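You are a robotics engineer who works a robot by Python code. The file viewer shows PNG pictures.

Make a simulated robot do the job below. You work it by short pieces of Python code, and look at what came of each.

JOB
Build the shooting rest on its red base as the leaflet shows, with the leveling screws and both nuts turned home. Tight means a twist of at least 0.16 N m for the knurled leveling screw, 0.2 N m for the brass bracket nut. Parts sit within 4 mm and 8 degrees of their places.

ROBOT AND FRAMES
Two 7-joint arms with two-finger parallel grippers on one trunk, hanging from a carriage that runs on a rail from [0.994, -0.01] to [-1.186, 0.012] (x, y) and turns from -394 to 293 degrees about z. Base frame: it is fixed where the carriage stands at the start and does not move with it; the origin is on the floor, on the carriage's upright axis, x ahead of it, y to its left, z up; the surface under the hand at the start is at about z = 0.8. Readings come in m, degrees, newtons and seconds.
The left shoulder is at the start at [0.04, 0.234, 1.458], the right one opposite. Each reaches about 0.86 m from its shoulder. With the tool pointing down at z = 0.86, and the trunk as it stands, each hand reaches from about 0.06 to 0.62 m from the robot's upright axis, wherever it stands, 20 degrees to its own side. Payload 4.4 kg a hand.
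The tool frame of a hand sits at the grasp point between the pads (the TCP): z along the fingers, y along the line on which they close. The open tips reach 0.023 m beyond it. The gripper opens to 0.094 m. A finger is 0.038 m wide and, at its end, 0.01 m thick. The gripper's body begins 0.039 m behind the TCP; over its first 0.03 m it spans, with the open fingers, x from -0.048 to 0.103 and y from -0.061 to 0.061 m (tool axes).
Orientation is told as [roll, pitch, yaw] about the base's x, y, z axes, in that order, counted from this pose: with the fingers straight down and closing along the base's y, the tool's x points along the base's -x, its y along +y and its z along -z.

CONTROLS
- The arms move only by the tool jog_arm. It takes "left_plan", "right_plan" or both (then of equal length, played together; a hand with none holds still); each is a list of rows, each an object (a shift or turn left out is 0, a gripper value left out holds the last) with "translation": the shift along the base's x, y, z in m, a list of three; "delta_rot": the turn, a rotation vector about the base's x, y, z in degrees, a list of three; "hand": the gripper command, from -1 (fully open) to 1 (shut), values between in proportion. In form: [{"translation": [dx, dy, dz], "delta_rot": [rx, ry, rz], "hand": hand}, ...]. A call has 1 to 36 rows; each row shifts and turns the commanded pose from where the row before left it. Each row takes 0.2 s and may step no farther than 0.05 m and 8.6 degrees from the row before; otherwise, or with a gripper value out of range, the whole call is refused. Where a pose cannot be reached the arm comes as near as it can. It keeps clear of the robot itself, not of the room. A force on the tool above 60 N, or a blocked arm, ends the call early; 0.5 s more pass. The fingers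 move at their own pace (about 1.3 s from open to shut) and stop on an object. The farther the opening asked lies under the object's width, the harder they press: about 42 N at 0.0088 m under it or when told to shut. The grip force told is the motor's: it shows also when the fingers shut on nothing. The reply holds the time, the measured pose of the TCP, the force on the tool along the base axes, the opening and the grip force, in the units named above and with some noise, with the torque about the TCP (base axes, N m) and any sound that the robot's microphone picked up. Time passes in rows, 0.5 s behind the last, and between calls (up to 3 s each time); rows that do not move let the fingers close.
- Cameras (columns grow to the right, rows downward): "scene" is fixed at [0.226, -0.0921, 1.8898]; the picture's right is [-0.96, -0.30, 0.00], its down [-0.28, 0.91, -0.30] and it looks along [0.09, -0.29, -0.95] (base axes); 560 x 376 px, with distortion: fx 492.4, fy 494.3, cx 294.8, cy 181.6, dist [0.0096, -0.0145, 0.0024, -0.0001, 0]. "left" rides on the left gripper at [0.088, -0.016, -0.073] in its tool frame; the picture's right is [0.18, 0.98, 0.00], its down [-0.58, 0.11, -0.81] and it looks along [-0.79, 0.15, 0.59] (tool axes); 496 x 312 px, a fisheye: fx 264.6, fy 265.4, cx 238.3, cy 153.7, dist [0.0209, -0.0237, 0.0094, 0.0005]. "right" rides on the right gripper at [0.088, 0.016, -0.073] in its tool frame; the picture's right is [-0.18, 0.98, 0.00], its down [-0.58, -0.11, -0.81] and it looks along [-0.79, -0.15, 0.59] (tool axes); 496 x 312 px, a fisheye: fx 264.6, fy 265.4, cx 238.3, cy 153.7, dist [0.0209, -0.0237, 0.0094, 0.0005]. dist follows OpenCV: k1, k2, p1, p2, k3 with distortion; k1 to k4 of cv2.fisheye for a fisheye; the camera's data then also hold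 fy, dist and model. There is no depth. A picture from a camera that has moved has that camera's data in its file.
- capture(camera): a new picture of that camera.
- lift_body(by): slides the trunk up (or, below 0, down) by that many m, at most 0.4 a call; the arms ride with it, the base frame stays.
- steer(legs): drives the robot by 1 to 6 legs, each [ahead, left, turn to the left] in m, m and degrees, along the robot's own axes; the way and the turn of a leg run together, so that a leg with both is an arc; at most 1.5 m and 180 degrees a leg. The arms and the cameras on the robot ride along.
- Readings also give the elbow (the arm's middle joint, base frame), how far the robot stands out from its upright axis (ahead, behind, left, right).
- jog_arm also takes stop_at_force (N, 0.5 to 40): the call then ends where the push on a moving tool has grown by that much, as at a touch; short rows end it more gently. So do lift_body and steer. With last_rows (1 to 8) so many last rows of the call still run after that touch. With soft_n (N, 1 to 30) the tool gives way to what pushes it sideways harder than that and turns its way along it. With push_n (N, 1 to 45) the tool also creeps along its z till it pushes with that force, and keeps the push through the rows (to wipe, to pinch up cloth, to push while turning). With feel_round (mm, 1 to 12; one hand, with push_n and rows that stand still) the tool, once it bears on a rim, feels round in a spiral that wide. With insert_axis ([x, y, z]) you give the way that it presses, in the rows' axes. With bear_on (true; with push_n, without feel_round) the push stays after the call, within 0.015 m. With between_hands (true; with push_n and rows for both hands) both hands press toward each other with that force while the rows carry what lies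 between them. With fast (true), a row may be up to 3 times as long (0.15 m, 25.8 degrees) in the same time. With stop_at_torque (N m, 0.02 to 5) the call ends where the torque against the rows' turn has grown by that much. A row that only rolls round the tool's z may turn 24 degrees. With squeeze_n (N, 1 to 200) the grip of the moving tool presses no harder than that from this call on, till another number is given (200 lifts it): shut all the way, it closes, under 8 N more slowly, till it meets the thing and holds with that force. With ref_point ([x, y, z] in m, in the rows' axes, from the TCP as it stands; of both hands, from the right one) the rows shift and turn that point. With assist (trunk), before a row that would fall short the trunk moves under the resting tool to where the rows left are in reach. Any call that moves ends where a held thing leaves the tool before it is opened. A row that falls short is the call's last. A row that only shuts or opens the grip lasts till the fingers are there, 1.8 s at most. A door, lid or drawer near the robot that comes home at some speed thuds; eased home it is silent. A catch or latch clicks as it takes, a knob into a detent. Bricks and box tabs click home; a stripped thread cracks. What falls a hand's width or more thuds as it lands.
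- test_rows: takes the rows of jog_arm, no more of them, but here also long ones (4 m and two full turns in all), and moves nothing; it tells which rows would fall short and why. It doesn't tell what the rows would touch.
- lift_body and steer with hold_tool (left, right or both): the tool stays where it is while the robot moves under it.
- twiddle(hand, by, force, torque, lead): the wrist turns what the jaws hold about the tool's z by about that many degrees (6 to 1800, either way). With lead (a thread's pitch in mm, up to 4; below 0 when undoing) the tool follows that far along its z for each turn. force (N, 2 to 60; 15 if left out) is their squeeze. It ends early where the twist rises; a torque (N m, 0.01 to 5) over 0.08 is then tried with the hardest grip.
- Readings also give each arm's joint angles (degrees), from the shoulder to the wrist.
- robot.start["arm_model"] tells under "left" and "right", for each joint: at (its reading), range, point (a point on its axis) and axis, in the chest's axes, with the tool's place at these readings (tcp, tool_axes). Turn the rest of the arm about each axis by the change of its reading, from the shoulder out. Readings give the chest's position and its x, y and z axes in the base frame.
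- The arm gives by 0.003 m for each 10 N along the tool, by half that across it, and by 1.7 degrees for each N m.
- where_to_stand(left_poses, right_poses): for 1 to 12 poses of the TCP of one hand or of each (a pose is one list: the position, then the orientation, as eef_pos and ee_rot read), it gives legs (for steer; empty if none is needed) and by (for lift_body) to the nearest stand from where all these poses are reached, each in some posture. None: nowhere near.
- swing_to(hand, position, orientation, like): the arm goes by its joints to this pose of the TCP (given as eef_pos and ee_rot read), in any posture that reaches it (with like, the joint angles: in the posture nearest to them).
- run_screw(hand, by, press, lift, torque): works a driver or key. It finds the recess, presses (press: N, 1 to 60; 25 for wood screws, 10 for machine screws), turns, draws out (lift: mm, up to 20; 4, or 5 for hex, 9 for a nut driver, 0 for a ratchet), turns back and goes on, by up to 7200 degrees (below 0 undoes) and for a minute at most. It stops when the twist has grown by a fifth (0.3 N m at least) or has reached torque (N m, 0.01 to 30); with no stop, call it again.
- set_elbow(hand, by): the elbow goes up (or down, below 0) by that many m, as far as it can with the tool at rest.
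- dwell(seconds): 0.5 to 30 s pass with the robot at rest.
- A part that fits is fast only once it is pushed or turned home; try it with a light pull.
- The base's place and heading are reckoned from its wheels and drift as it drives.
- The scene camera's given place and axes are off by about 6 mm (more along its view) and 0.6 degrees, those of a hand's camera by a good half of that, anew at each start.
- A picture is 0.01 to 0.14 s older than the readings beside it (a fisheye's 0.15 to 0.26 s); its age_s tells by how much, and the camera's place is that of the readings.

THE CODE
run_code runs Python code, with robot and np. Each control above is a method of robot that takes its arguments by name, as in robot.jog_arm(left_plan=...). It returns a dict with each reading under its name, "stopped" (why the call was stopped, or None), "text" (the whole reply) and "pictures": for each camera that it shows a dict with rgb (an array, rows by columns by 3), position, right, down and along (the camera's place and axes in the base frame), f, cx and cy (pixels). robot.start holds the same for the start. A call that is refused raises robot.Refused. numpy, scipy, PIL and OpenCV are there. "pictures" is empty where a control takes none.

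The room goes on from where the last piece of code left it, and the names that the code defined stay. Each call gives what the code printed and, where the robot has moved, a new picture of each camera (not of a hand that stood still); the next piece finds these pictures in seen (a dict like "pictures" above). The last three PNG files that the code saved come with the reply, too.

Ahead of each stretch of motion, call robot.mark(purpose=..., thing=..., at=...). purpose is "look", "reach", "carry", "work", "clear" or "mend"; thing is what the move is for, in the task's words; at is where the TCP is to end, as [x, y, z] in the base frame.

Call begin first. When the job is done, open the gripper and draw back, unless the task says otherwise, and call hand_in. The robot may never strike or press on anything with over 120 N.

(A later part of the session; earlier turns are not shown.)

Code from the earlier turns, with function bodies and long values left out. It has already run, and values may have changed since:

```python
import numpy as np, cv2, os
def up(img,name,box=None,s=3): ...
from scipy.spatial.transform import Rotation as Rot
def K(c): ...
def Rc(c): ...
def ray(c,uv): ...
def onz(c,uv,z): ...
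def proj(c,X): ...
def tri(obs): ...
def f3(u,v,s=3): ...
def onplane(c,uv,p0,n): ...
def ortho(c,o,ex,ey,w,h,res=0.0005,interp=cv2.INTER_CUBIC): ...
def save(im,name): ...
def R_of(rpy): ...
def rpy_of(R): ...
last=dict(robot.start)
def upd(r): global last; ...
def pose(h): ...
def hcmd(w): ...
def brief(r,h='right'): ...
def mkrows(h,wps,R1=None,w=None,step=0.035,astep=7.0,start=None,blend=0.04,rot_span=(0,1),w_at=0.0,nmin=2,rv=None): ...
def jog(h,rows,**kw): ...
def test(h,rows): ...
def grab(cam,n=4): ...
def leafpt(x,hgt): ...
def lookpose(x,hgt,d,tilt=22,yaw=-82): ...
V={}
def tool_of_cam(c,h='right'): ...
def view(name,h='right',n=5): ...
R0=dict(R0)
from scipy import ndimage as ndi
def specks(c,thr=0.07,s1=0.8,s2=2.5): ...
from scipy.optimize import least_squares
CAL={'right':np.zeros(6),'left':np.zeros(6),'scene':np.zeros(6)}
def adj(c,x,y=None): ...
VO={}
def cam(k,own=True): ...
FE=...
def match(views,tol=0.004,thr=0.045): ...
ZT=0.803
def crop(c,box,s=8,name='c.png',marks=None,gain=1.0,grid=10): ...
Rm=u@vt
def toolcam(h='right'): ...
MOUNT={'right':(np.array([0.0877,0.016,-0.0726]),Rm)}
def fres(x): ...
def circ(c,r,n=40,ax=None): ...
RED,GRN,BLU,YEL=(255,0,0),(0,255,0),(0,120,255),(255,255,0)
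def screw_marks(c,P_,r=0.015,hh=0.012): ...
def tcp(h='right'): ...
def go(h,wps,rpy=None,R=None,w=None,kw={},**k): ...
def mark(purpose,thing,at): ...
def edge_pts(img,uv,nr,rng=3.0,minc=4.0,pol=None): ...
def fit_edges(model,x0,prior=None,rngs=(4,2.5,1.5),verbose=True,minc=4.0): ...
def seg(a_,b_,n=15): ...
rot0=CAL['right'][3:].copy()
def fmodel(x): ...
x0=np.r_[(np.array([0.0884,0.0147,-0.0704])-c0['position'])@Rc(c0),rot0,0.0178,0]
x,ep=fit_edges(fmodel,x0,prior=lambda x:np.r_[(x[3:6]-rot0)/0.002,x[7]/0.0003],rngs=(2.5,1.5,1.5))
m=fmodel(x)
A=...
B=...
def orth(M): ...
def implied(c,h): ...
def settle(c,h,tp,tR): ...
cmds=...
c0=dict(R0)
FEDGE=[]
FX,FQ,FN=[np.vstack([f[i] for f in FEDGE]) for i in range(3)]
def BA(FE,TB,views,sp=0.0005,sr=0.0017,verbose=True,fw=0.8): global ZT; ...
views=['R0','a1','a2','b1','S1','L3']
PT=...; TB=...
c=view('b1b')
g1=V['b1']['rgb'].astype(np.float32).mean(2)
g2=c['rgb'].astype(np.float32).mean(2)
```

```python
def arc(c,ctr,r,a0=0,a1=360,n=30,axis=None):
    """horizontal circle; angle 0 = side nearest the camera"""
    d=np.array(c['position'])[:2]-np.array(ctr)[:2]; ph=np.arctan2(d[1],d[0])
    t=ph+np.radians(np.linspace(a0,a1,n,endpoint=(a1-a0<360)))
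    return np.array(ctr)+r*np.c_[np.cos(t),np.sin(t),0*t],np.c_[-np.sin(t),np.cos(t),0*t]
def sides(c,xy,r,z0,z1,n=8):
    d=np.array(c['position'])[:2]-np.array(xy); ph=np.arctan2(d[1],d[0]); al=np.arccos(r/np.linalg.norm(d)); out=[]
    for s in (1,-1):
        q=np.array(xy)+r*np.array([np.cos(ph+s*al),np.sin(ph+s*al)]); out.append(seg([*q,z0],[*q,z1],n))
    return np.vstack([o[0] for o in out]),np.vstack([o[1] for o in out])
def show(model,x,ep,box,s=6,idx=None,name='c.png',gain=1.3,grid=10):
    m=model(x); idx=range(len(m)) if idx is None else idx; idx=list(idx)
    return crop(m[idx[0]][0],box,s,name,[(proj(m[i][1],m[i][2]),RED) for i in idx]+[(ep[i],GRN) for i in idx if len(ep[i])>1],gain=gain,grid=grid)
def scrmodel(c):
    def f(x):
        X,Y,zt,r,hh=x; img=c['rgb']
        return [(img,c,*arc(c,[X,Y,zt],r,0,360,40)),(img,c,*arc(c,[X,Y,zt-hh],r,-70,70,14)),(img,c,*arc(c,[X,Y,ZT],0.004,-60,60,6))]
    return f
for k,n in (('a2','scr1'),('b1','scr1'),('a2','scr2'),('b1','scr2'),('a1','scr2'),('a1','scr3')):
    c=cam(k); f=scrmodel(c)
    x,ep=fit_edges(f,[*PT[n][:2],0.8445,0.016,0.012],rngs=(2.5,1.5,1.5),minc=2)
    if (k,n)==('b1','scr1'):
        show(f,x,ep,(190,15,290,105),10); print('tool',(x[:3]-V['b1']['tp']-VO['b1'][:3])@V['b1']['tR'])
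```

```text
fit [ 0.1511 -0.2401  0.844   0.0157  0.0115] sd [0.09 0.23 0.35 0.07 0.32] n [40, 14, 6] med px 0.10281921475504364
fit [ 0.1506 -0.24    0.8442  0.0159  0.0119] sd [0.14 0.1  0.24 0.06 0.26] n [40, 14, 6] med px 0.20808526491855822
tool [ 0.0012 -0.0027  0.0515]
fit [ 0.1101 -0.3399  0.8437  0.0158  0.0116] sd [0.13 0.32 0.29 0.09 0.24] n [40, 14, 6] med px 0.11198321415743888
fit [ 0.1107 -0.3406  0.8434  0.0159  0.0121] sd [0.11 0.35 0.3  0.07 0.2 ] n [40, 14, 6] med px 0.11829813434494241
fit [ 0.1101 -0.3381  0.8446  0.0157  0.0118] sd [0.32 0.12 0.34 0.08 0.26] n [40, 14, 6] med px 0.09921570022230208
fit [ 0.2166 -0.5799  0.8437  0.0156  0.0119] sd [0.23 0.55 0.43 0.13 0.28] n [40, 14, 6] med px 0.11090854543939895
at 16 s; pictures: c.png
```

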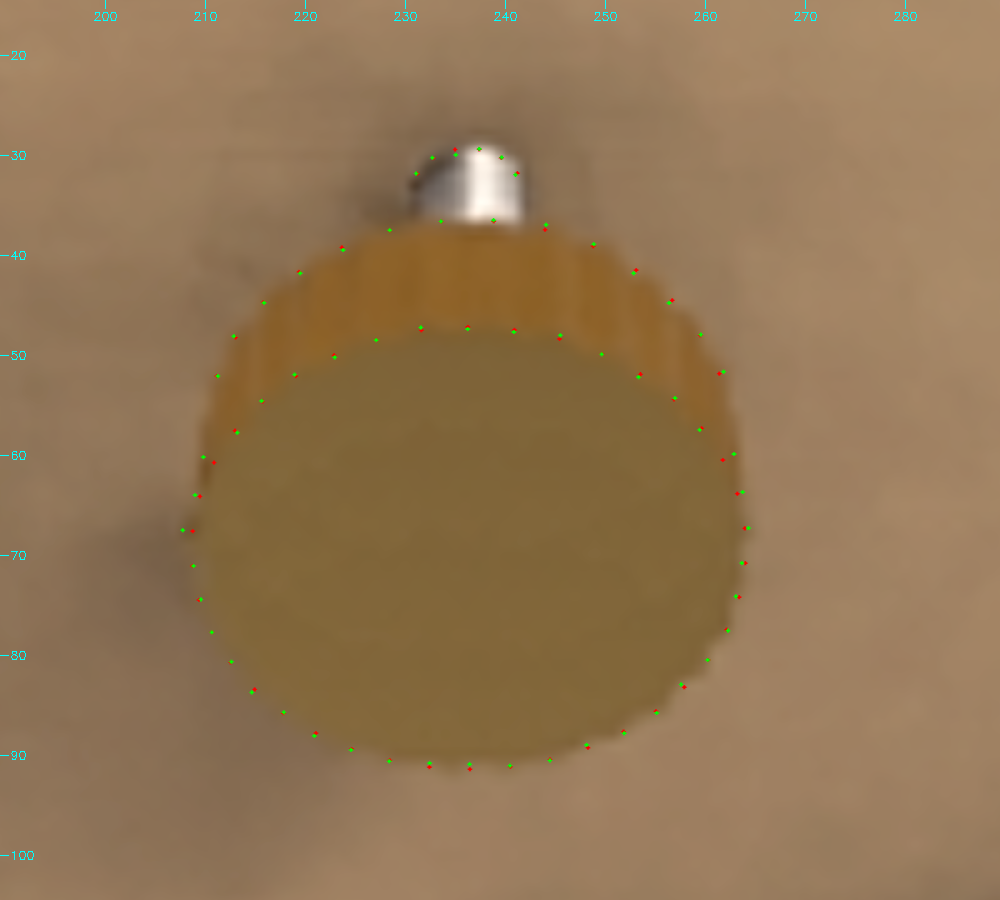

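```python
CMD={'right':[np.array([0.1529,-0.2383,0.8948]),R_of([0,0,-20])],'left':[np.array([0.443,-0.0714,1.0788]),R_of([0,0,0])]}
LOG=[]
def meas(h):
    c=robot.capture(camera=h)['pictures'][h]; pi_,Ri=implied(c,h); p,R=pose(h)
    return (pi_+p)/2,orth(Ri+R)
def resync(h,rot=True):
    p,R=meas(h); CMD[h][0]=p
    if rot: CMD[h][1]=R
def jog(h,rows,**kw):
    r=None; soft=any(k in kw for k in ('push_n','soft_n'))
    for i in range(0,len(rows),36):
        ch=rows[i:i+36]
        r=upd(robot.jog_arm(**{h+'_plan':ch},**kw))
        if r['stopped']: break
        for row in ch:
            CMD[h][0]=CMD[h][0]+np.array(row.get('translation',[0,0,0])); CMD[h][1]=Rot.from_rotvec(row.get('delta_rot',[0,0,0]),degrees=True).as_matrix()@CMD[h][1]
    brief(r,h)
    extra=[l for l in r['text'].split('\n') if not l.startswith(('time_s','left_','right_','trunk travel','robot x','stands out','chest'))]
    if extra: print('   >>',' | '.join(extra))
    p,R=meas(h); print('   meas',p,rpy_of(R).round(2),'meas-cmd mm',((p-CMD[h][0])*1e3).round(1),'chest z',r['chest position'][2])
    if r['stopped'] or soft: resync(h)
    return r
def path(h,wps,rpy=None,R=None,w=None,start=None,**k):
    if rpy is not None: R=R_of(rpy)
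    if np.ndim(wps[0])==0: wps=[wps]
    return mkrows(h,wps,R,w=w,start=tuple(CMD[h]) if start is None else start,**k)
def go(h,wps,rpy=None,R=None,w=None,kw={},then=[],**k): return jog(h,path(h,wps,rpy,R,w,**k)+then,**kw)
def view(name,h='right',n=5):
    ims=[]
    for i in range(n):
        c=robot.capture(camera=h)['pictures'][h]; ims.append(c['rgb'].astype(np.float32))
    c=dict(c); c['rgb']=np.clip(np.mean(ims,0)+.5,0,255).astype(np.uint8)
    if h!='scene':
        c['w']=last[h+'_gripper_width']; c['hand']=h; c['meas']=meas(h); c['q']=last[h+'_joint angles']
        settle(c,h,CMD[h][0].copy(),c['meas'][1])
    V[name]=c; VO.pop(name,None); return cam(name)
def intool(c,X): return (np.array(X)-c['tp'])@c['tR']
g=CMD['right'][0]+V['b1']['tR']@np.array([0.0012,-0.0027,0.039]); print(g)
r=go('right',g,step=0.015,then=[{'hand':1.0}])
c=view('b2'); crop(c,(170,30,320,190),7,'c.png',gain=1.3)
```

```text
[ 0.1509 -0.2405  0.8558]
t 17.5 stop: None | right pos [0.1523, -0.2405, 0.8561] rot [-0.2, -0.2, -20.2] F [0.1, 0.5, 0.3] M [0.01, -0.02, 0.01] w 0.0301 g 42.1 q [-6.6, 47.3, -62.4, 110.1, 14.9, -65.0, 84.8]
   >> right joints allow a turn about the tool's z of: [160.0, -310.0]
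   meas [ 0.1521 -0.241   0.856 ] [ -0.19  -0.21 -20.15] meas-cmd mm [ 1.2 -0.5  0.2] chest z 1.4591
at 18 s; pictures: scene, right, c.png
```

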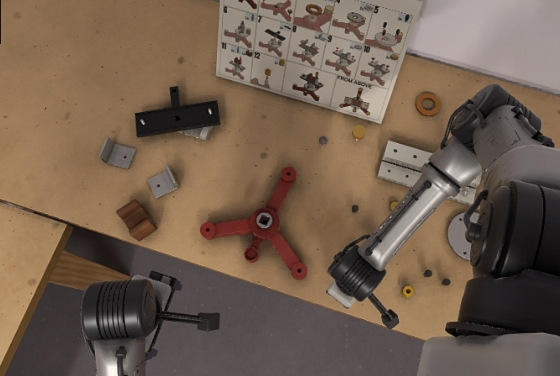

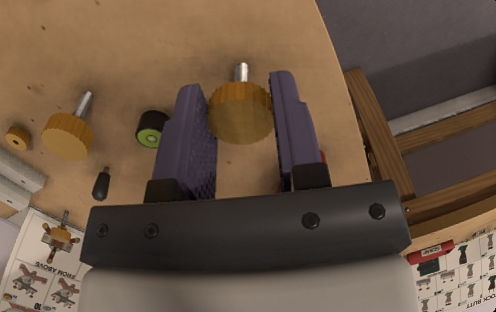

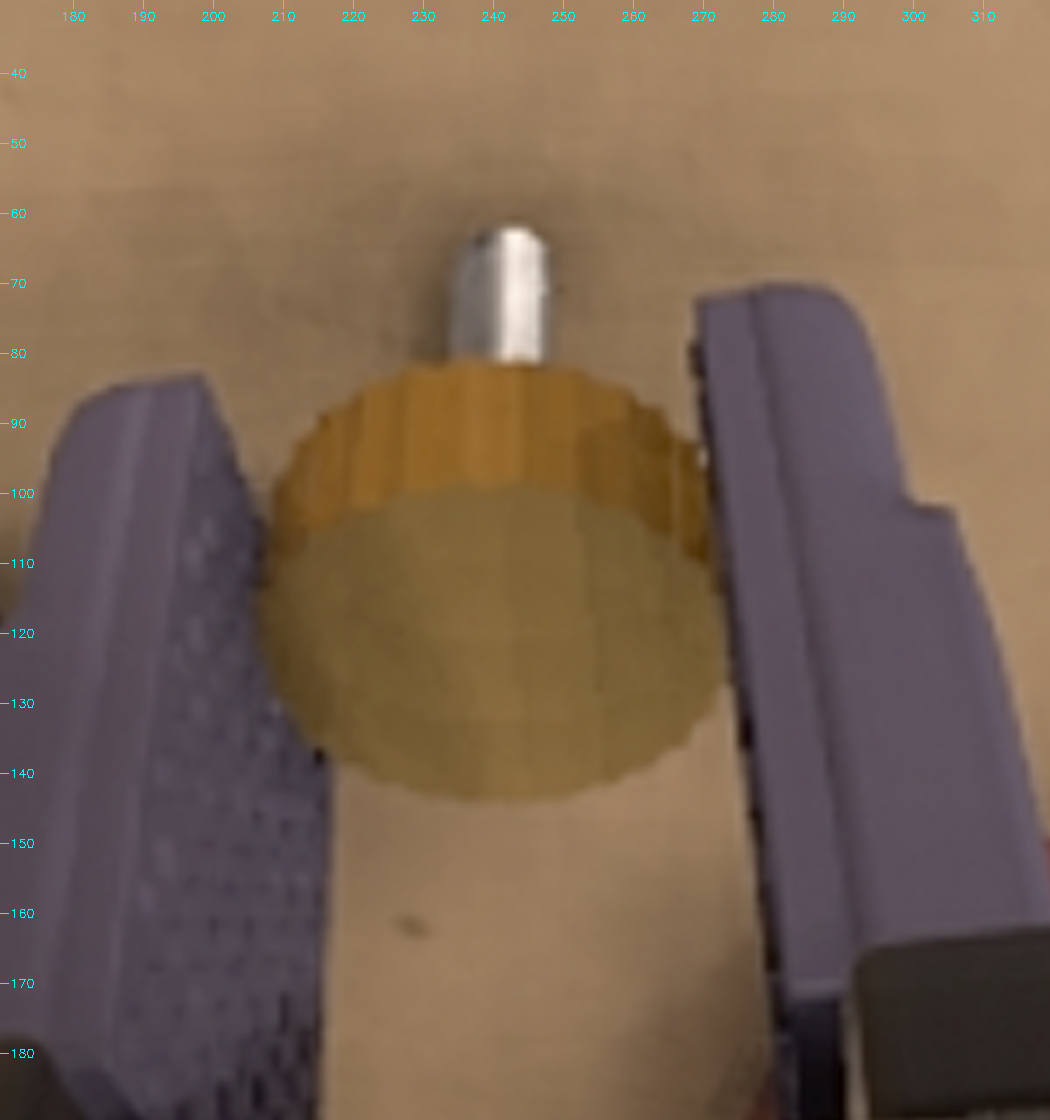

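```python
def heldscrew(c):
    def f(x):
        X,Y,zt,tx,ty=x; img=c['rgb']; o_=np.array([X,Y,zt]); ax=np.array([tx,ty,-1.])
        Xs,Ts=sides(c,(o_+ax*0.04)[:2],0.004,zt-0.042,zt-0.032,6)
        return [(img,c,*arc(c,o_,0.0159,-60,60,16)),(img,c,*arc(c,o_,0.0159,130,230,16)),(img,c,*arc(c,o_+ax*0.012,0.0159,-60,60,14)),(img,c,*arc(c,o_+ax*0.0435,0.004,-60,60,6)),(img,c,Xs,Ts)]
    return f
c=cam('b2'); f=heldscrew(c); x,ep=fit_edges(f,[*c['tp'][:2],0.8435,0,0],minc=2); print(intool(c,x[:3]))
hC=np.array([0.2549,-0.2380,0.830])
mark('carry','knurled leveling screw',hC+[0,0,0.04])
p=CMD['right'][0]
r=go('right',[p+[0,0,0.05],hC+[0,0,0.076],hC+[0,0,0.0635]],blend=0.025,step=0.03)
c=view('b3'); crop(c,(170,0,320,160),7,'c.png',[(proj(c,circ(hC,0.0045,16)),GRN),(proj(c,circ(hC,0.017)),GRN)],gain=1.3)
```

```text
fit [ 0.1513 -0.2412  0.844  -0.0005  0.0292] sd [0.28 0.22 0.34 4.79 4.55] n [16, 16, 14, 6, 12] med px 0.2725547615209795
[-0.0005 -0.0005  0.0118]
t 19.6 stop: None | right pos [0.2551, -0.2372, 0.8918] rot [-0.2, -0.2, -20.2] F [0.8, -0.4, -1.2] M [-0.03, 0.02, 0.03] w 0.0301 g 42.0 q [4.7, 45.6, -58.7, 109.5, 27.2, -72.6, 77.5]
   >> right joints allow a turn about the tool's z of: [160.0, -300.0]
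   meas [ 0.255  -0.2373  0.8921] [ -0.17  -0.21 -20.2 ] meas-cmd mm [ 0.1  0.7 -1.4] chest z 1.4592
at 20 s; pictures: scene, right, c.png
```

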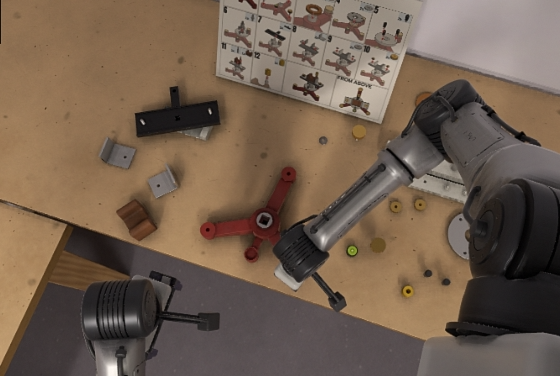

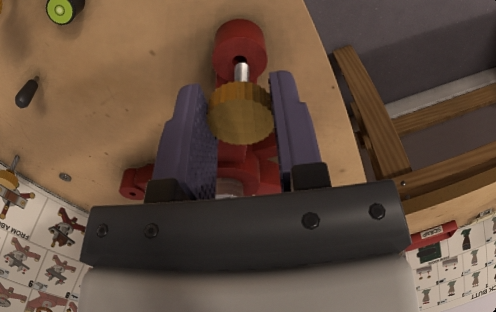

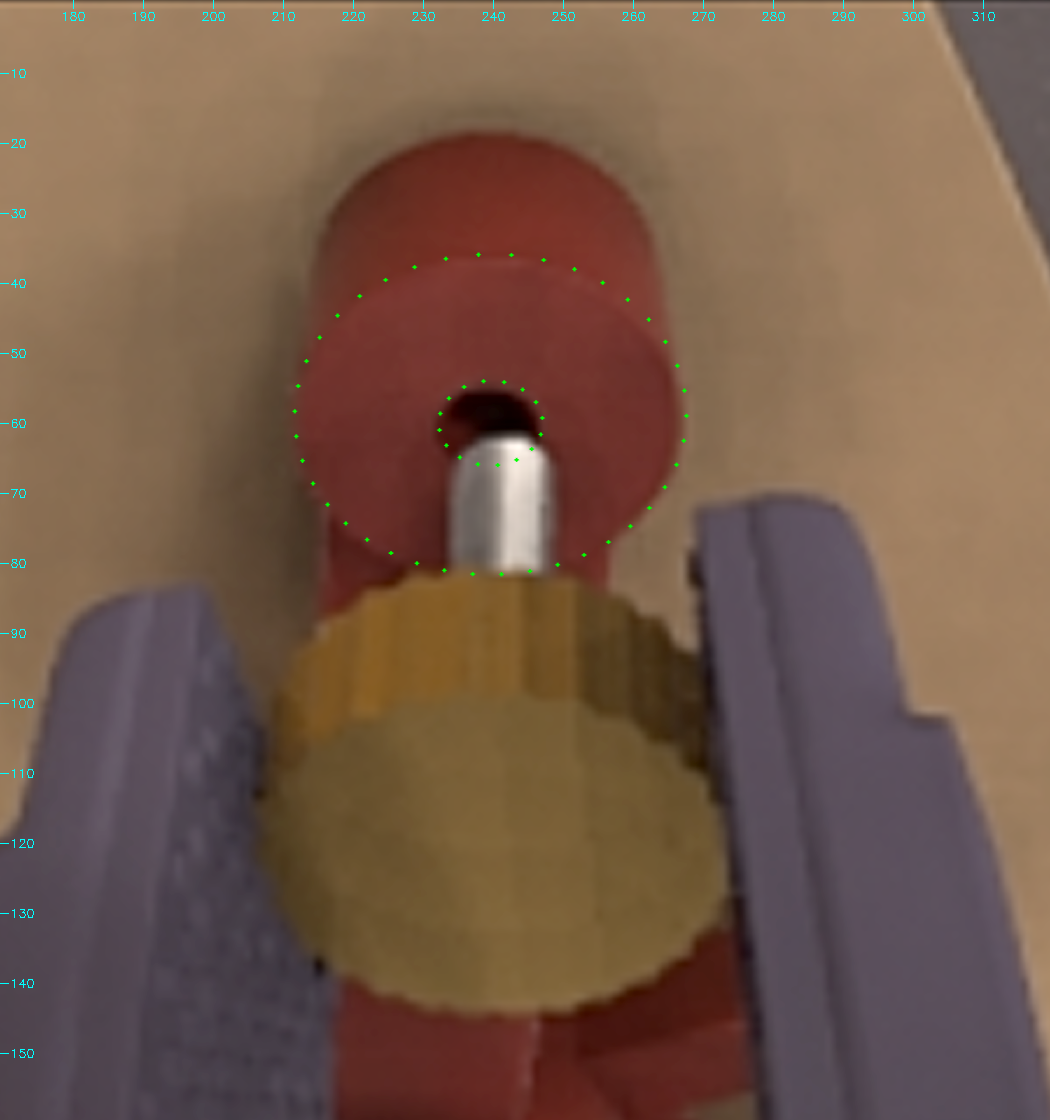

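```python
def bossmodel(c,rb=None):
    def f(x):
        X,Y,zt,r,rh,hb=x; img=c['rgb']
        return [(img,c,*arc(c,[X,Y,zt],r,-115,115,30)),(img,c,*arc(c,[X,Y,zt],rh,-85,85,10)),(img,c,*arc(c,[X,Y,zt-hb],r,-60,60,16))]
    return f
c=cam('b3'); f=bossmodel(c)
x,ep=fit_edges(f,[*hC,0.017,0.0042,0.03],prior=lambda x:[(x[2]-x[5]-ZT-0.0007)/0.0005],minc=1.5,rngs=(2.5,1.5,1.2)); print('hole in tool',intool(c,x[:3])); hole=x[:3]
show(f,x,ep,(195,5,285,95),10)
f=heldscrew(c); xs,ep=fit_edges(f,[*c['tp'][:2],c['tp'][2]-0.012,0,0],minc=2); tip=xs[:3]+0.0435*np.array([xs[3],xs[4],-1]); print('head',intool(c,xs[:3]),'tip',intool(c,tip),'hole-tip',hole-tip)
```

```text
fit [ 0.2539 -0.2377  0.8323  0.0167  0.0042  0.031 ] sd [0.28 0.17 0.5  0.09 0.11 0.3 ] n [30, 10, 16] med px 0.2088485848917654
hole in tool [0.0013 0.0001 0.0612]
fit [ 0.2553 -0.2386  0.8818 -0.0039  0.0286] sd [0.28 0.19 0.33 4.25 3.86] n [16, 16, 14, 6, 12] med px 0.3043595630162864
head [-0.0005 -0.0004  0.0117] tip [0.0002 0.0008 0.0552] hole-tip [-0.0012 -0.0004 -0.0061]
at 20 s; pictures: c.png
```

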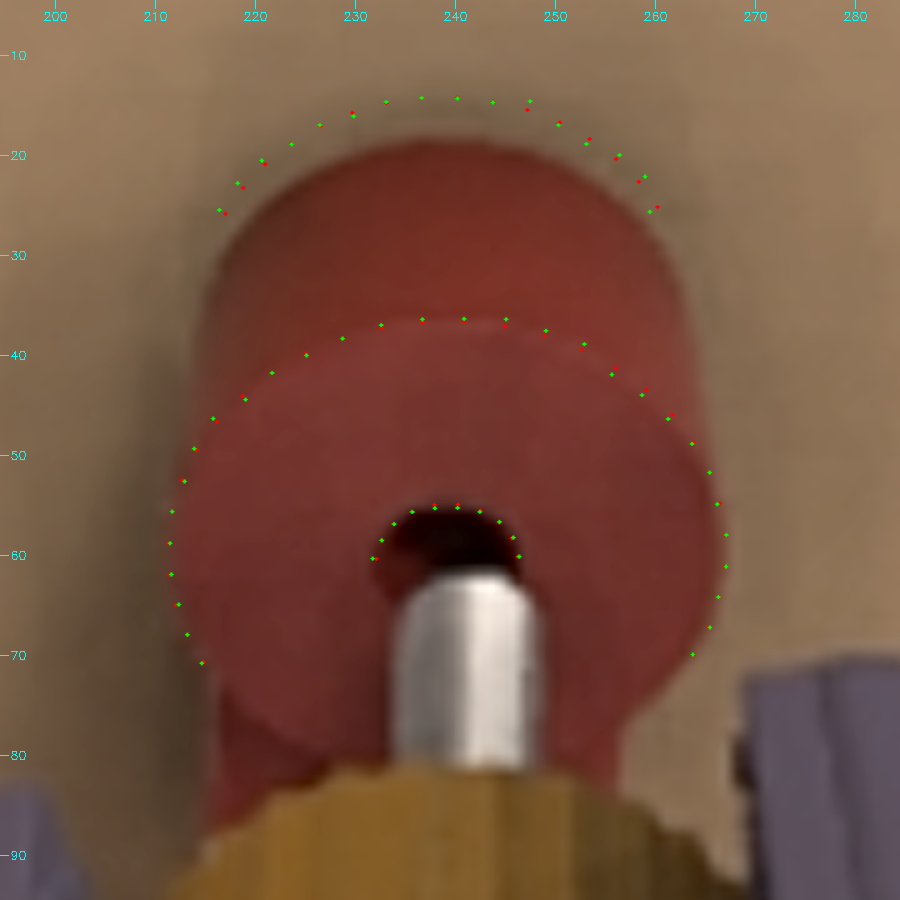

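```python
mark('carry','knurled leveling screw',hC+[0,0,0.04])
rows=[{'translation':[-0.0002,-0.0009,-0.003]}]+[{'translation':[0,0,-0.003]}]*10
r=jog('right',rows,stop_at_force=5)
c=view('b4'); crop(c,(170,30,320,190),7,'c.png',gain=1.3)
```

```text
t 22.4 stop: stopped in row 11 (right hand): the force on the tool changed by as much as was asked; the commanded pose now lies on the row's line, as far along as the tool got | right pos [0.2558, -0.2383, 0.8635] rot [-0.3, -0.2, -20.2] F [-0.1, 0.0, 0.8] M [-0.05, 0.02, 0.0] w 0.03 g 42.3 q [4.4, 43.4, -59.2, 103.8, 26.3, -69.1, 75.9]
   >> right joints allow a turn about the tool's z of: [160.0, -300.0] | stopped in row 11 (right hand): the force on the tool changed by as much as was asked; the commanded pose now lies on the row's line, as far along as the tool got
   meas [ 0.2558 -0.239   0.8636] [ -0.28  -0.19 -20.2 ] meas-cmd mm [  0.9  -1.  -29.9] chest z 1.4592
at 22 s; pictures: scene, right, c.png
```

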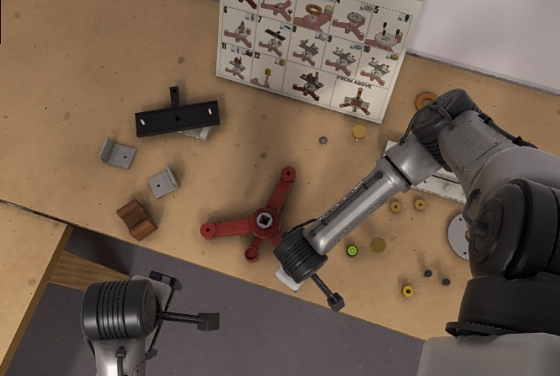

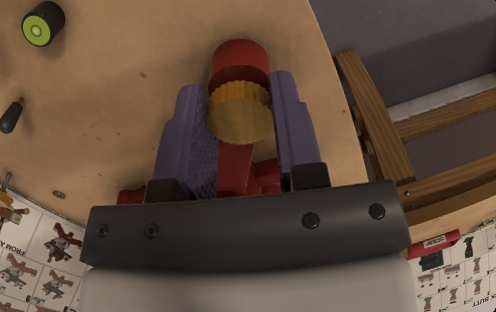

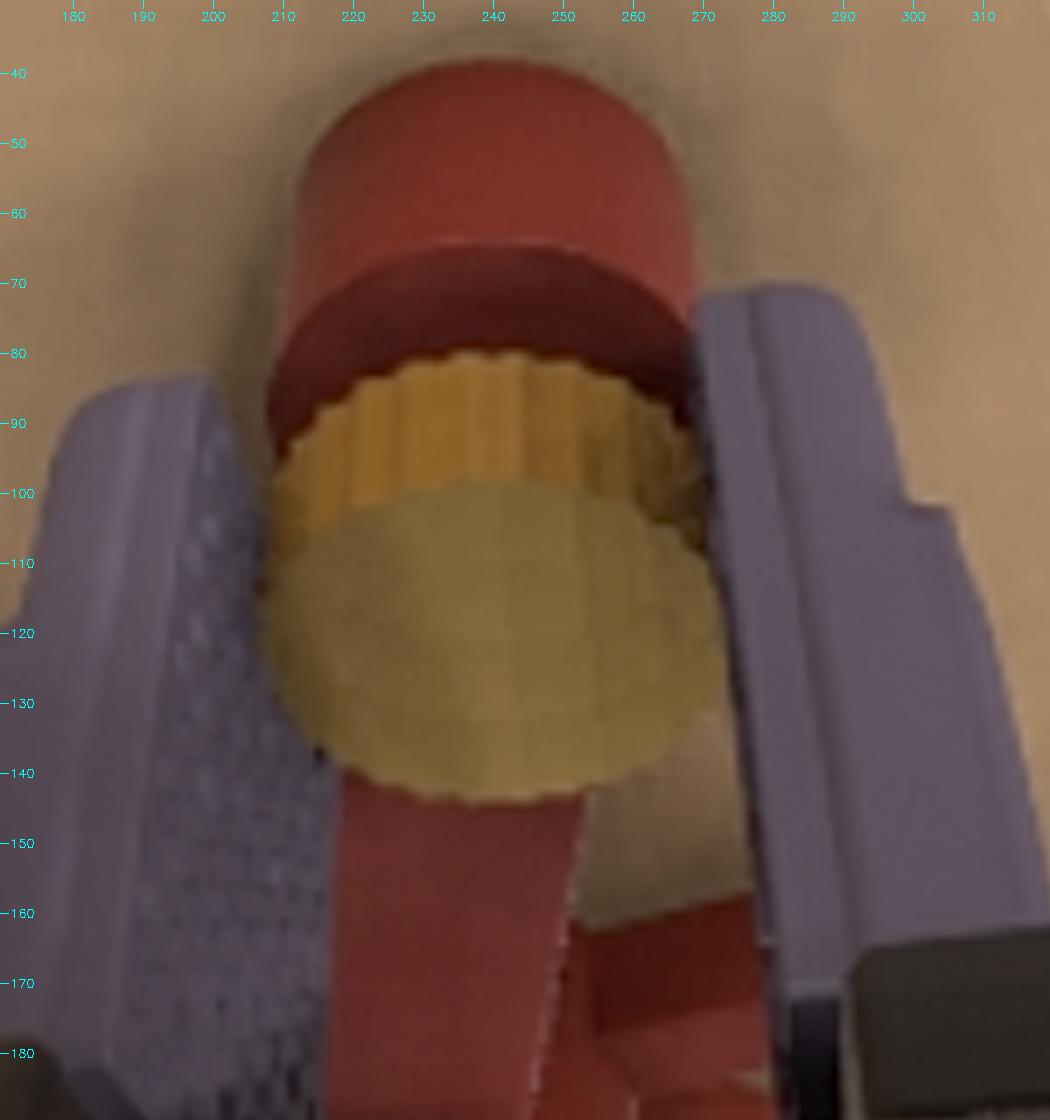

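```python
CMD['right']=[np.array([0.2547,-0.2389,0.8636]),R_of([0,0,-20])]
def tw(h,by,lead,torque,force=15):
    r=upd(robot.twiddle(hand=h,by=by,lead=lead,torque=torque,force=force)); brief(r,h)
    extra=[l for l in r['text'].split('\n') if not l.startswith(('time_s','left_','right_','trunk travel','robot x','stands out','chest'))]
    print('   >>',' | '.join(extra)); p,R=meas(h); print('   meas',p,rpy_of(R).round(2),'meas-cmd mm',((p-CMD[h][0])*1e3).round(1)); resync(h); return r
mark('work','knurled leveling screw',[0.2547,-0.2389,0.857])
r=tw('right',720,1.25,0.21)
c=view('b5'); crop(c,(170,30,320,190),7,'c.png',gain=1.3)
```

```text
t 76.3 stop: None | right pos [0.2553, -0.2376, 0.861] rot [-0.8, -0.3, -20.8] F [0.8, 0.0, 0.2] M [0.01, 0.02, 0.01] w 0.0465 g 0.0 q [-4.0, 38.2, -46.3, 103.3, 22.4, -73.0, 68.0]
   >> fingers rolled: 720.0 | strokes: 6
   meas [ 0.2554 -0.2383  0.8609] [ -0.75  -0.36 -20.81] meas-cmd mm [ 0.7  0.6 -2.7]
at 76 s; pictures: scene, right, c.png
```

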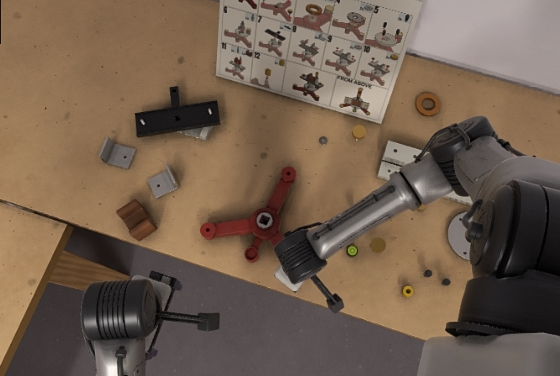

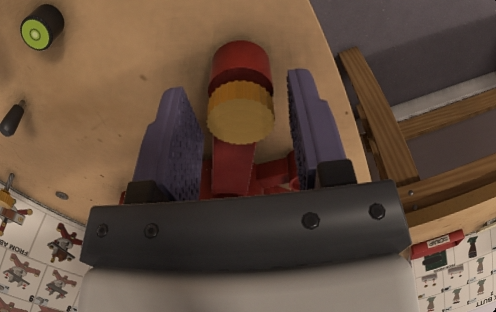

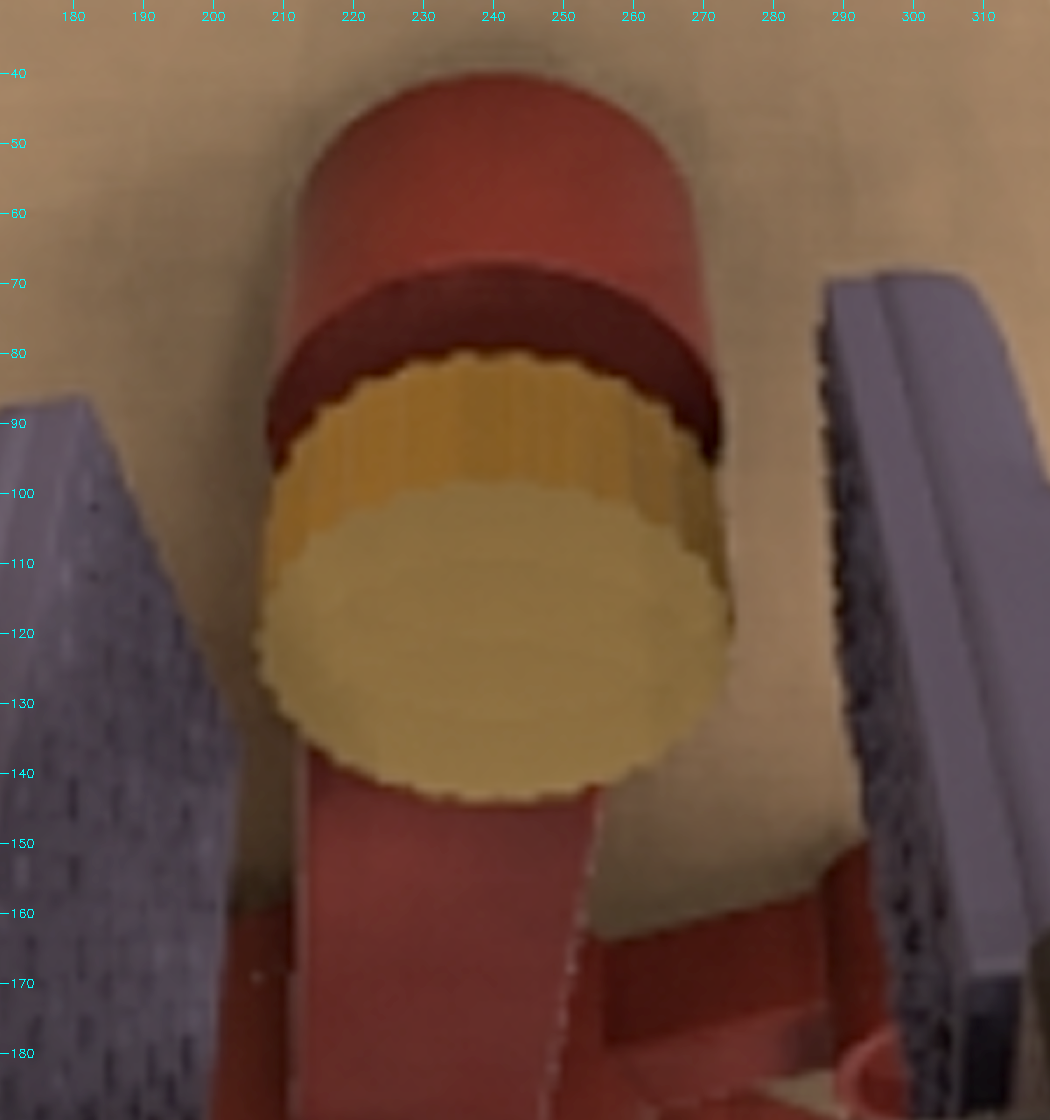

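```python
r=tw('right',1800,1.25,0.21)
c=view('b6'); crop(c,(170,30,320,190),7,'c.png',gain=1.3)
```

```text
t 141.4 stop: the twist at the wrist rose to the torque asked for | right pos [0.2558, -0.2386, 0.8592] rot [-0.7, 0.0, 40.9] F [0.5, -0.8, 0.4] M [-0.01, -0.01, 0.04] w 0.0476 g 0.0 q [8.0, 44.4, -64.8, 102.9, 26.5, -66.9, 18.3]
   >> fingers rolled: 708.0 | strokes: 7 | stopped: the twist at the wrist rose to the torque asked for
   meas [ 0.255  -0.2384  0.8595] [-0.62 -0.05 40.93] meas-cmd mm [-0.4 -0.1 -1.5]
at 141 s; pictures: scene, right, c.png
```

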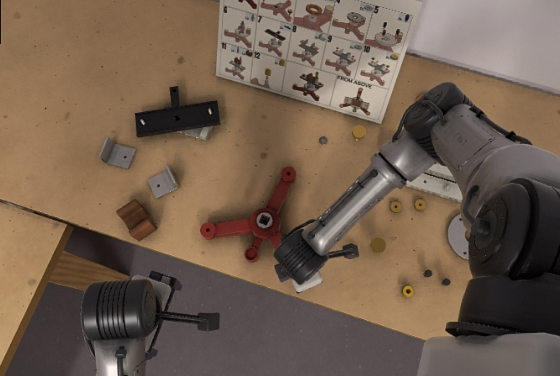

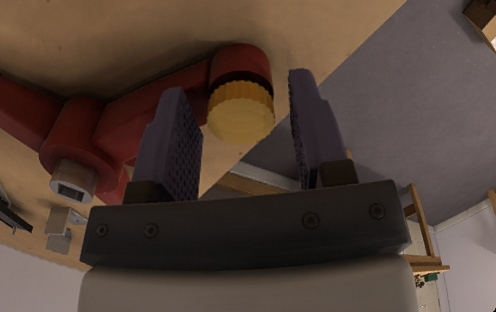

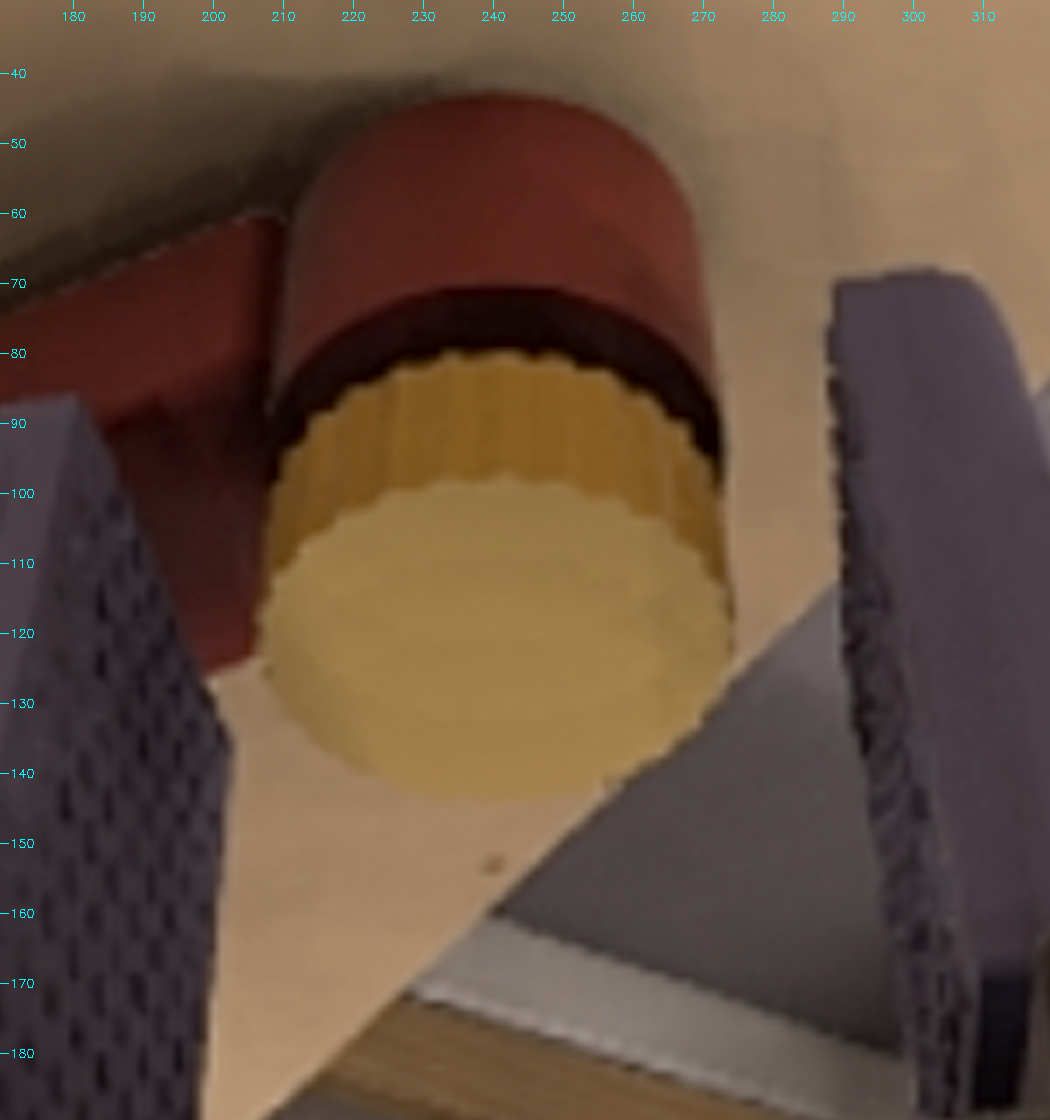

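```python
def jog(h,rows,**kw):
    r=None; soft=any(k in kw for k in ('push_n','soft_n'))
    for i in range(0,len(rows),36):
        ch=rows[i:i+36]
        r=upd(robot.jog_arm(**{h+'_plan':ch},**kw))
        if r['stopped']: break
        for row in ch:
            CMD[h][0]=CMD[h][0]+np.array(row.get('translation',[0,0,0])); CMD[h][1]=Rot.from_rotvec(row.get('delta_rot',[0,0,0]),degrees=True).as_matrix()@CMD[h][1]
    brief(r,h)
    extra=[l for l in r['text'].split('\n') if not l.startswith(('time_s','left_','right_','trunk travel','robot x','stands out','chest','stopped'))]
    if extra: print('   >>',' | '.join(extra))
    p,R=meas(h)
    if r['stopped'] and "row's line" in r['stopped'] and not soft and 'last_rows' not in kw:
        import re
        n=int(re.search(r'row (\d+)',r['stopped']).group(1))
        for row in ch[:n-1]:
            CMD[h][0]=CMD[h][0]+np.array(row.get('translation',[0,0,0])); CMD[h][1]=Rot.from_rotvec(row.get('delta_rot',[0,0,0]),degrees=True).as_matrix()@CMD[h][1]
        d=np.array(ch[n-1].get('translation',[0,0,0]),float)
        if np.linalg.norm(d)>0: d/=np.linalg.norm(d); CMD[h][0]=CMD[h][0]+d*((p-CMD[h][0])@d)
    elif r['stopped'] or soft: resync(h)
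    print('   meas',p,rpy_of(R).round(2),'meas-cmd mm',((p-CMD[h][0])*1e3).round(1),'chest z',r['chest position'][2])
    return r
g=np.array([0.1108,-0.3398,0.856]); p=CMD['right'][0]
mark('reach','knurled leveling screw',g)
r=go('right',[p+[0,0,0.045],g+[0,0,0.05],g+[0,0,0.032]],rpy=[0,0,10],w=0.054,blend=0.03,rot_span=(0.15,1))
def fit_screw(name,xy):
    c=view(name); img=c['rgb']
    def f(x):
        X,Y,zt=x
        return [(img,c,*arc(c,[X,Y,zt],0.0159,0,360,40)),(img,c,*arc(c,[X,Y,zt-0.012],0.0159,-70,70,14)),(img,c,*arc(c,[X,Y,zt-0.0437],0.004,-60,60,6))]
    x,ep=fit_edges(f,[*xy,0.844],rngs=(6,4,2.5,1.5),minc=2); print('in tool',intool(c,x))
    show(f,x,ep,(180,10,300,120),8); return x
x=fit_screw('c1',g[:2])
```

```text
t 143.7 stop: None | right pos [0.1115, -0.3392, 0.8875] rot [-0.4, 0.0, 9.9] F [0.0, 0.7, 0.1] M [-0.02, -0.02, 0.0] w 0.0537 g 0.1 q [-17.7, 62.6, -55.6, 115.5, 16.3, -53.7, 54.6]
   >> right joints allow a turn about the tool's z of: [210.0, -280.0]
   meas [ 0.1113 -0.3398  0.8873] [-0.29  0.02  9.95] meas-cmd mm [ 0.5 -0.  -0.7] chest z 1.4596
fit [ 0.1113 -0.3372  0.8442] sd [0.22 0.06 0.3 ] n [40, 14, 6] med px 0.2062884527809737
in tool [-0.0009  0.0027  0.0438]
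at 144 s; pictures: scene, right, c.png
```

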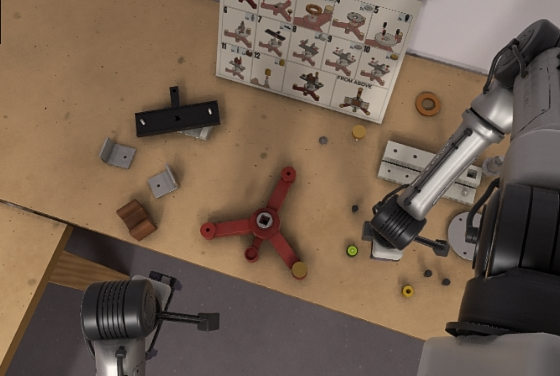

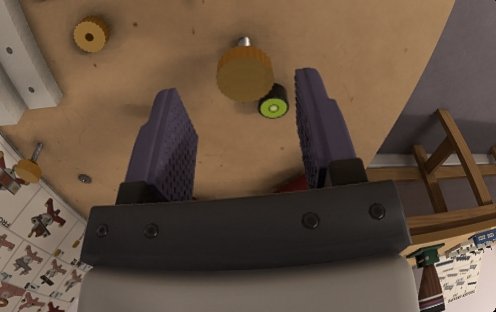

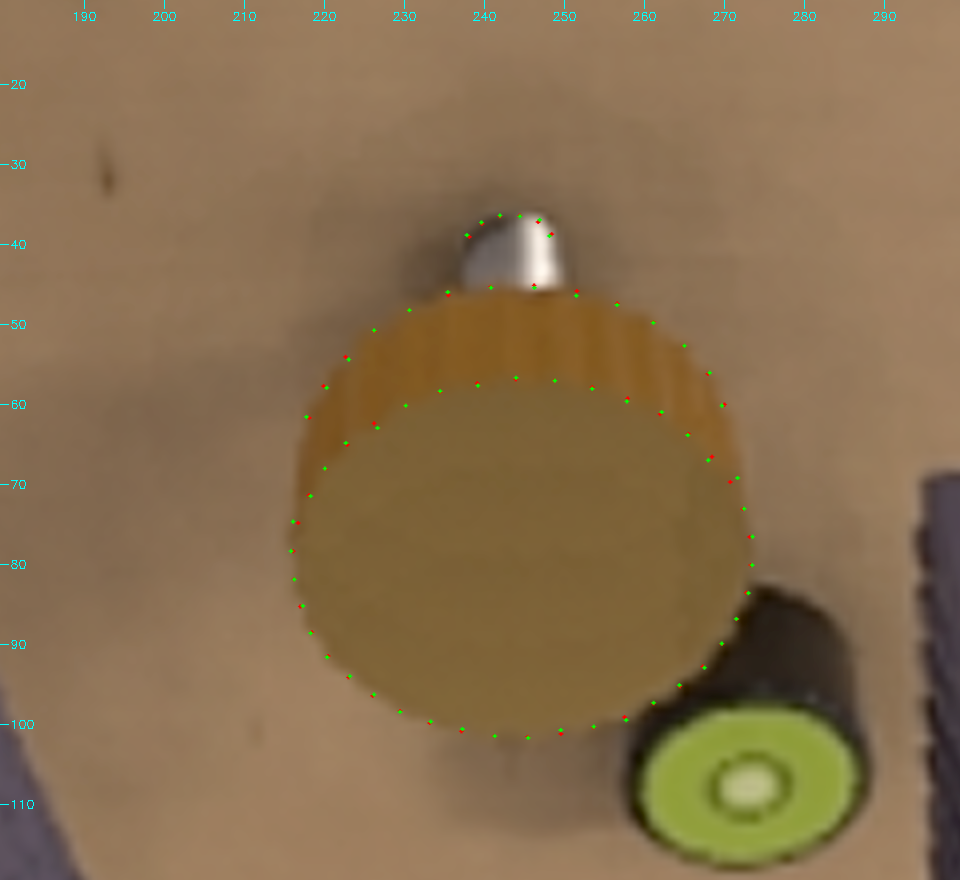

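```python
g=x+[0,0,0.0122]
r=go('right',g,step=0.015,then=[{'hand':1.0}])
assert 0.028<r['right_gripper_width']<0.032
hB=np.array([0.4696,-0.2615,0.830]); p=CMD['right'][0]
mark('carry','knurled leveling screw',hB+[0,0,0.034])
r=go('right',[p+[0,0,0.09],hB+[-0.02,0,0.11],hB+[0,0,0.0645]],rpy=[0,0,0],blend=0.05,step=0.04)
def fit_boss(name,h0):
    c=view(name); img=c['rgb']
    def f(x):
        X,Y,zt,hb=x
        return [(img,c,*arc(c,[X,Y,zt],0.017,-115,115,30)),(img,c,*arc(c,[X,Y,zt],0.0043,-85,85,10)),(img,c,*arc(c,[X,Y,zt-hb],0.017,-60,60,16))]
    x,ep=fit_edges(f,[*h0,0.025],minc=1.5,rngs=(5,3,1.5,1.2),prior=lambda x:[(x[3]-0.025)/0.001,(x[2]-0.830)/0.001]); hole=x[:3]
    show(f,x,ep,(180,5,300,155),7)
    f=heldscrew(c); xs,ep=fit_edges(f,[*c['tp'][:2],c['tp'][2]-0.012,0,0],minc=2); tip=xs[:3]+0.0435*np.array([xs[3],xs[4],-1])
    print('tool: hole',intool(c,hole),'head',intool(c,xs[:3]),'tip',intool(c,tip),'world hole-tip',hole-tip); return hole,tip
hole,tip=fit_boss('c2',hB)
```

```text
t 145.4 stop: None | right pos [0.1121, -0.3361, 0.857] rot [-0.3, 0.0, 9.9] F [-0.5, 0.2, -0.5] M [0.0, 0.0, 0.02] w 0.0307 g 41.9 q [-16.4, 58.6, -56.3, 109.3, 16.2, -51.5, 52.4]
   >> right joints allow a turn about the tool's z of: [210.0, -280.0]
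   meas [ 0.1121 -0.3366  0.8564] [-0.21  0.    9.93] meas-cmd mm [0.9 0.6 0. ] chest z 1.4596
t 148.7 stop: None | right pos [0.4687, -0.2614, 0.8947] rot [-0.4, 0.1, -0.2] F [0.3, 0.6, -1.5] M [-0.01, 0.04, -0.01] w 0.0306 g 41.9 q [25.7, 31.6, -51.3, 76.6, 40.9, -74.5, 33.2]
   >> right joints allow a turn about the tool's z of: [190.0, -220.0]
   meas [ 0.469  -0.2614  0.8947] [-0.4   0.09 -0.14] meas-cmd mm [-0.6  0.1  0.2] chest z 1.4584
fit [ 0.4704 -0.2638  0.829   0.0253] sd [0.3  0.09 0.51 0.33] n [30, 10, 12] med px 0.12074255492537037
fit [ 0.4685 -0.2616  0.8828 -0.0108 -0.0187] sd [0.29 0.11 0.31 4.01 2.97] n [16, 16, 14, 6, 12] med px 0.20718239988617984
tool: hole [-0.0009 -0.0018  0.0655] head [0.0011 0.     0.0117] tip [ 0.0015 -0.0005  0.0552] world hole-tip [ 0.0024 -0.0014 -0.0104]
at 149 s; pictures: scene, right, c.png
```

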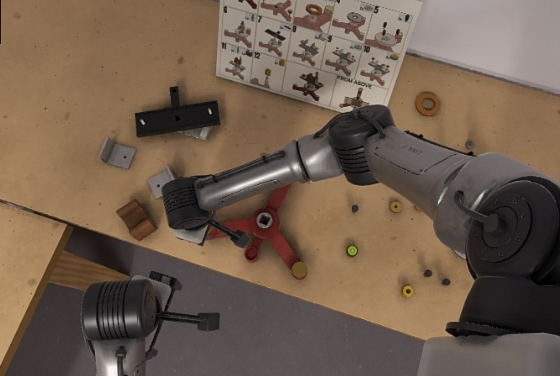

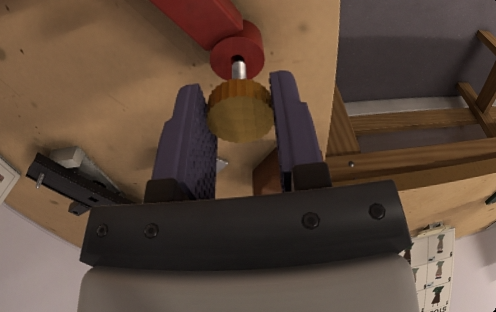

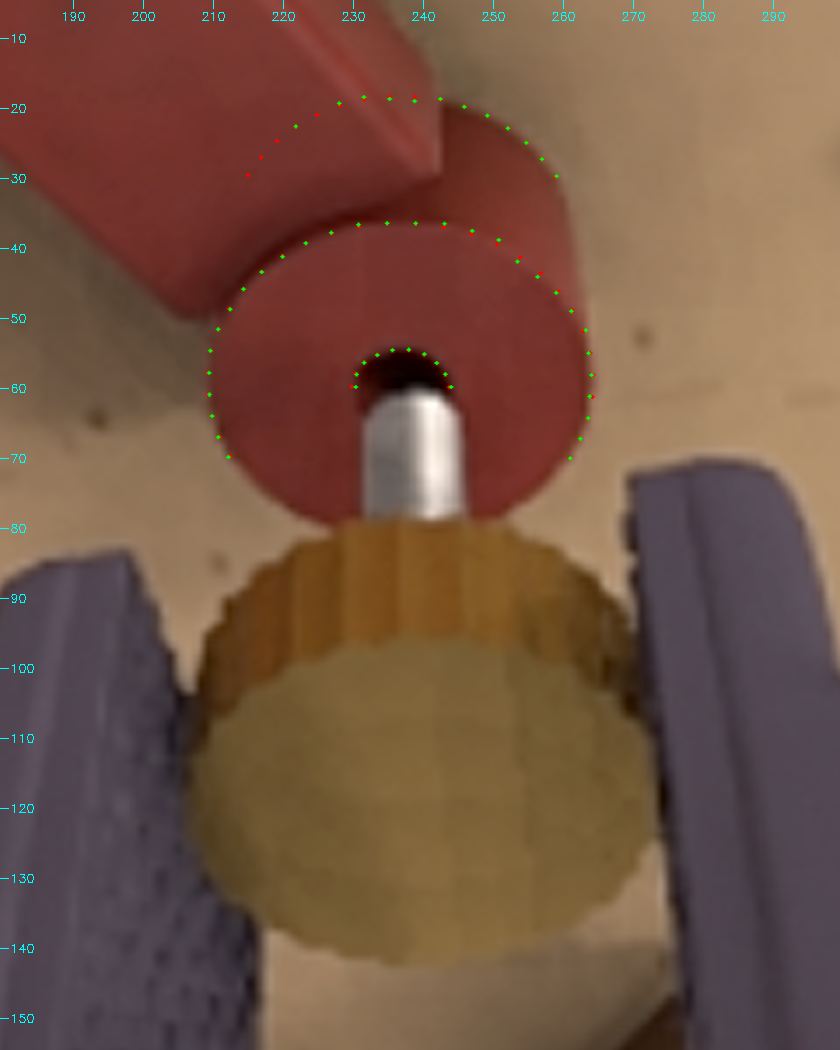

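```python
d=hole-tip
rows=[{'translation':[float(d[0])-0.0002,float(d[1]),-0.003]},{'translation':[0,0,-0.002]}]+[{'translation':[0,0,-0.004]}]*8
r=jog('right',rows,stop_at_force=5)
c=view('c3')
def headfit(c):
    img=c['rgb']
    def f(x): return [(img,c,*arc(c,x,0.0159,-60,60,16)),(img,c,*arc(c,x,0.0159,130,230,16)),(img,c,*arc(c,x-[0,0,0.012],0.0159,-60,60,14))]
    xs,ep=fit_edges(f,[*c['tp'][:2],c['tp'][2]-0.012],minc=2,verbose=False); return xs
for k in ('b4','b5','b6','c3'): print(k,intool(cam(k),headfit(cam(k))))
crop(c,(170,30,320,190),6,'c.png',gain=1.3)
```

```text
t 151.2 stop: stopped in row 10 (right hand): the force on the tool changed by as much as was asked; the commanded pose now lies on the row's line, as far along as the tool got | right pos [0.4715, -0.2625, 0.8636] rot [-0.1, 0.2, 0.0] F [1.0, 0.0, 0.0] M [0.05, 0.0, 0.02] w 0.0306 g 42.2 q [25.7, 28.9, -51.5, 69.3, 40.5, -69.9, 30.2]
   >> right joints allow a turn about the tool's z of: [190.0, -220.0]
   meas [ 0.4714 -0.2627  0.8639] [-0.08  0.12  0.  ] meas-cmd mm [-0.4  0.2  0. ] chest z 1.4584
b4 [ 0.0002 -0.0001  0.0113]
b5 [ 0.0003 -0.0001  0.0112]
b6 [ 0.0005 -0.      0.011 ]
c3 [ 0.0013 -0.      0.0116]
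at 151 s; pictures: scene, right, c.png
```

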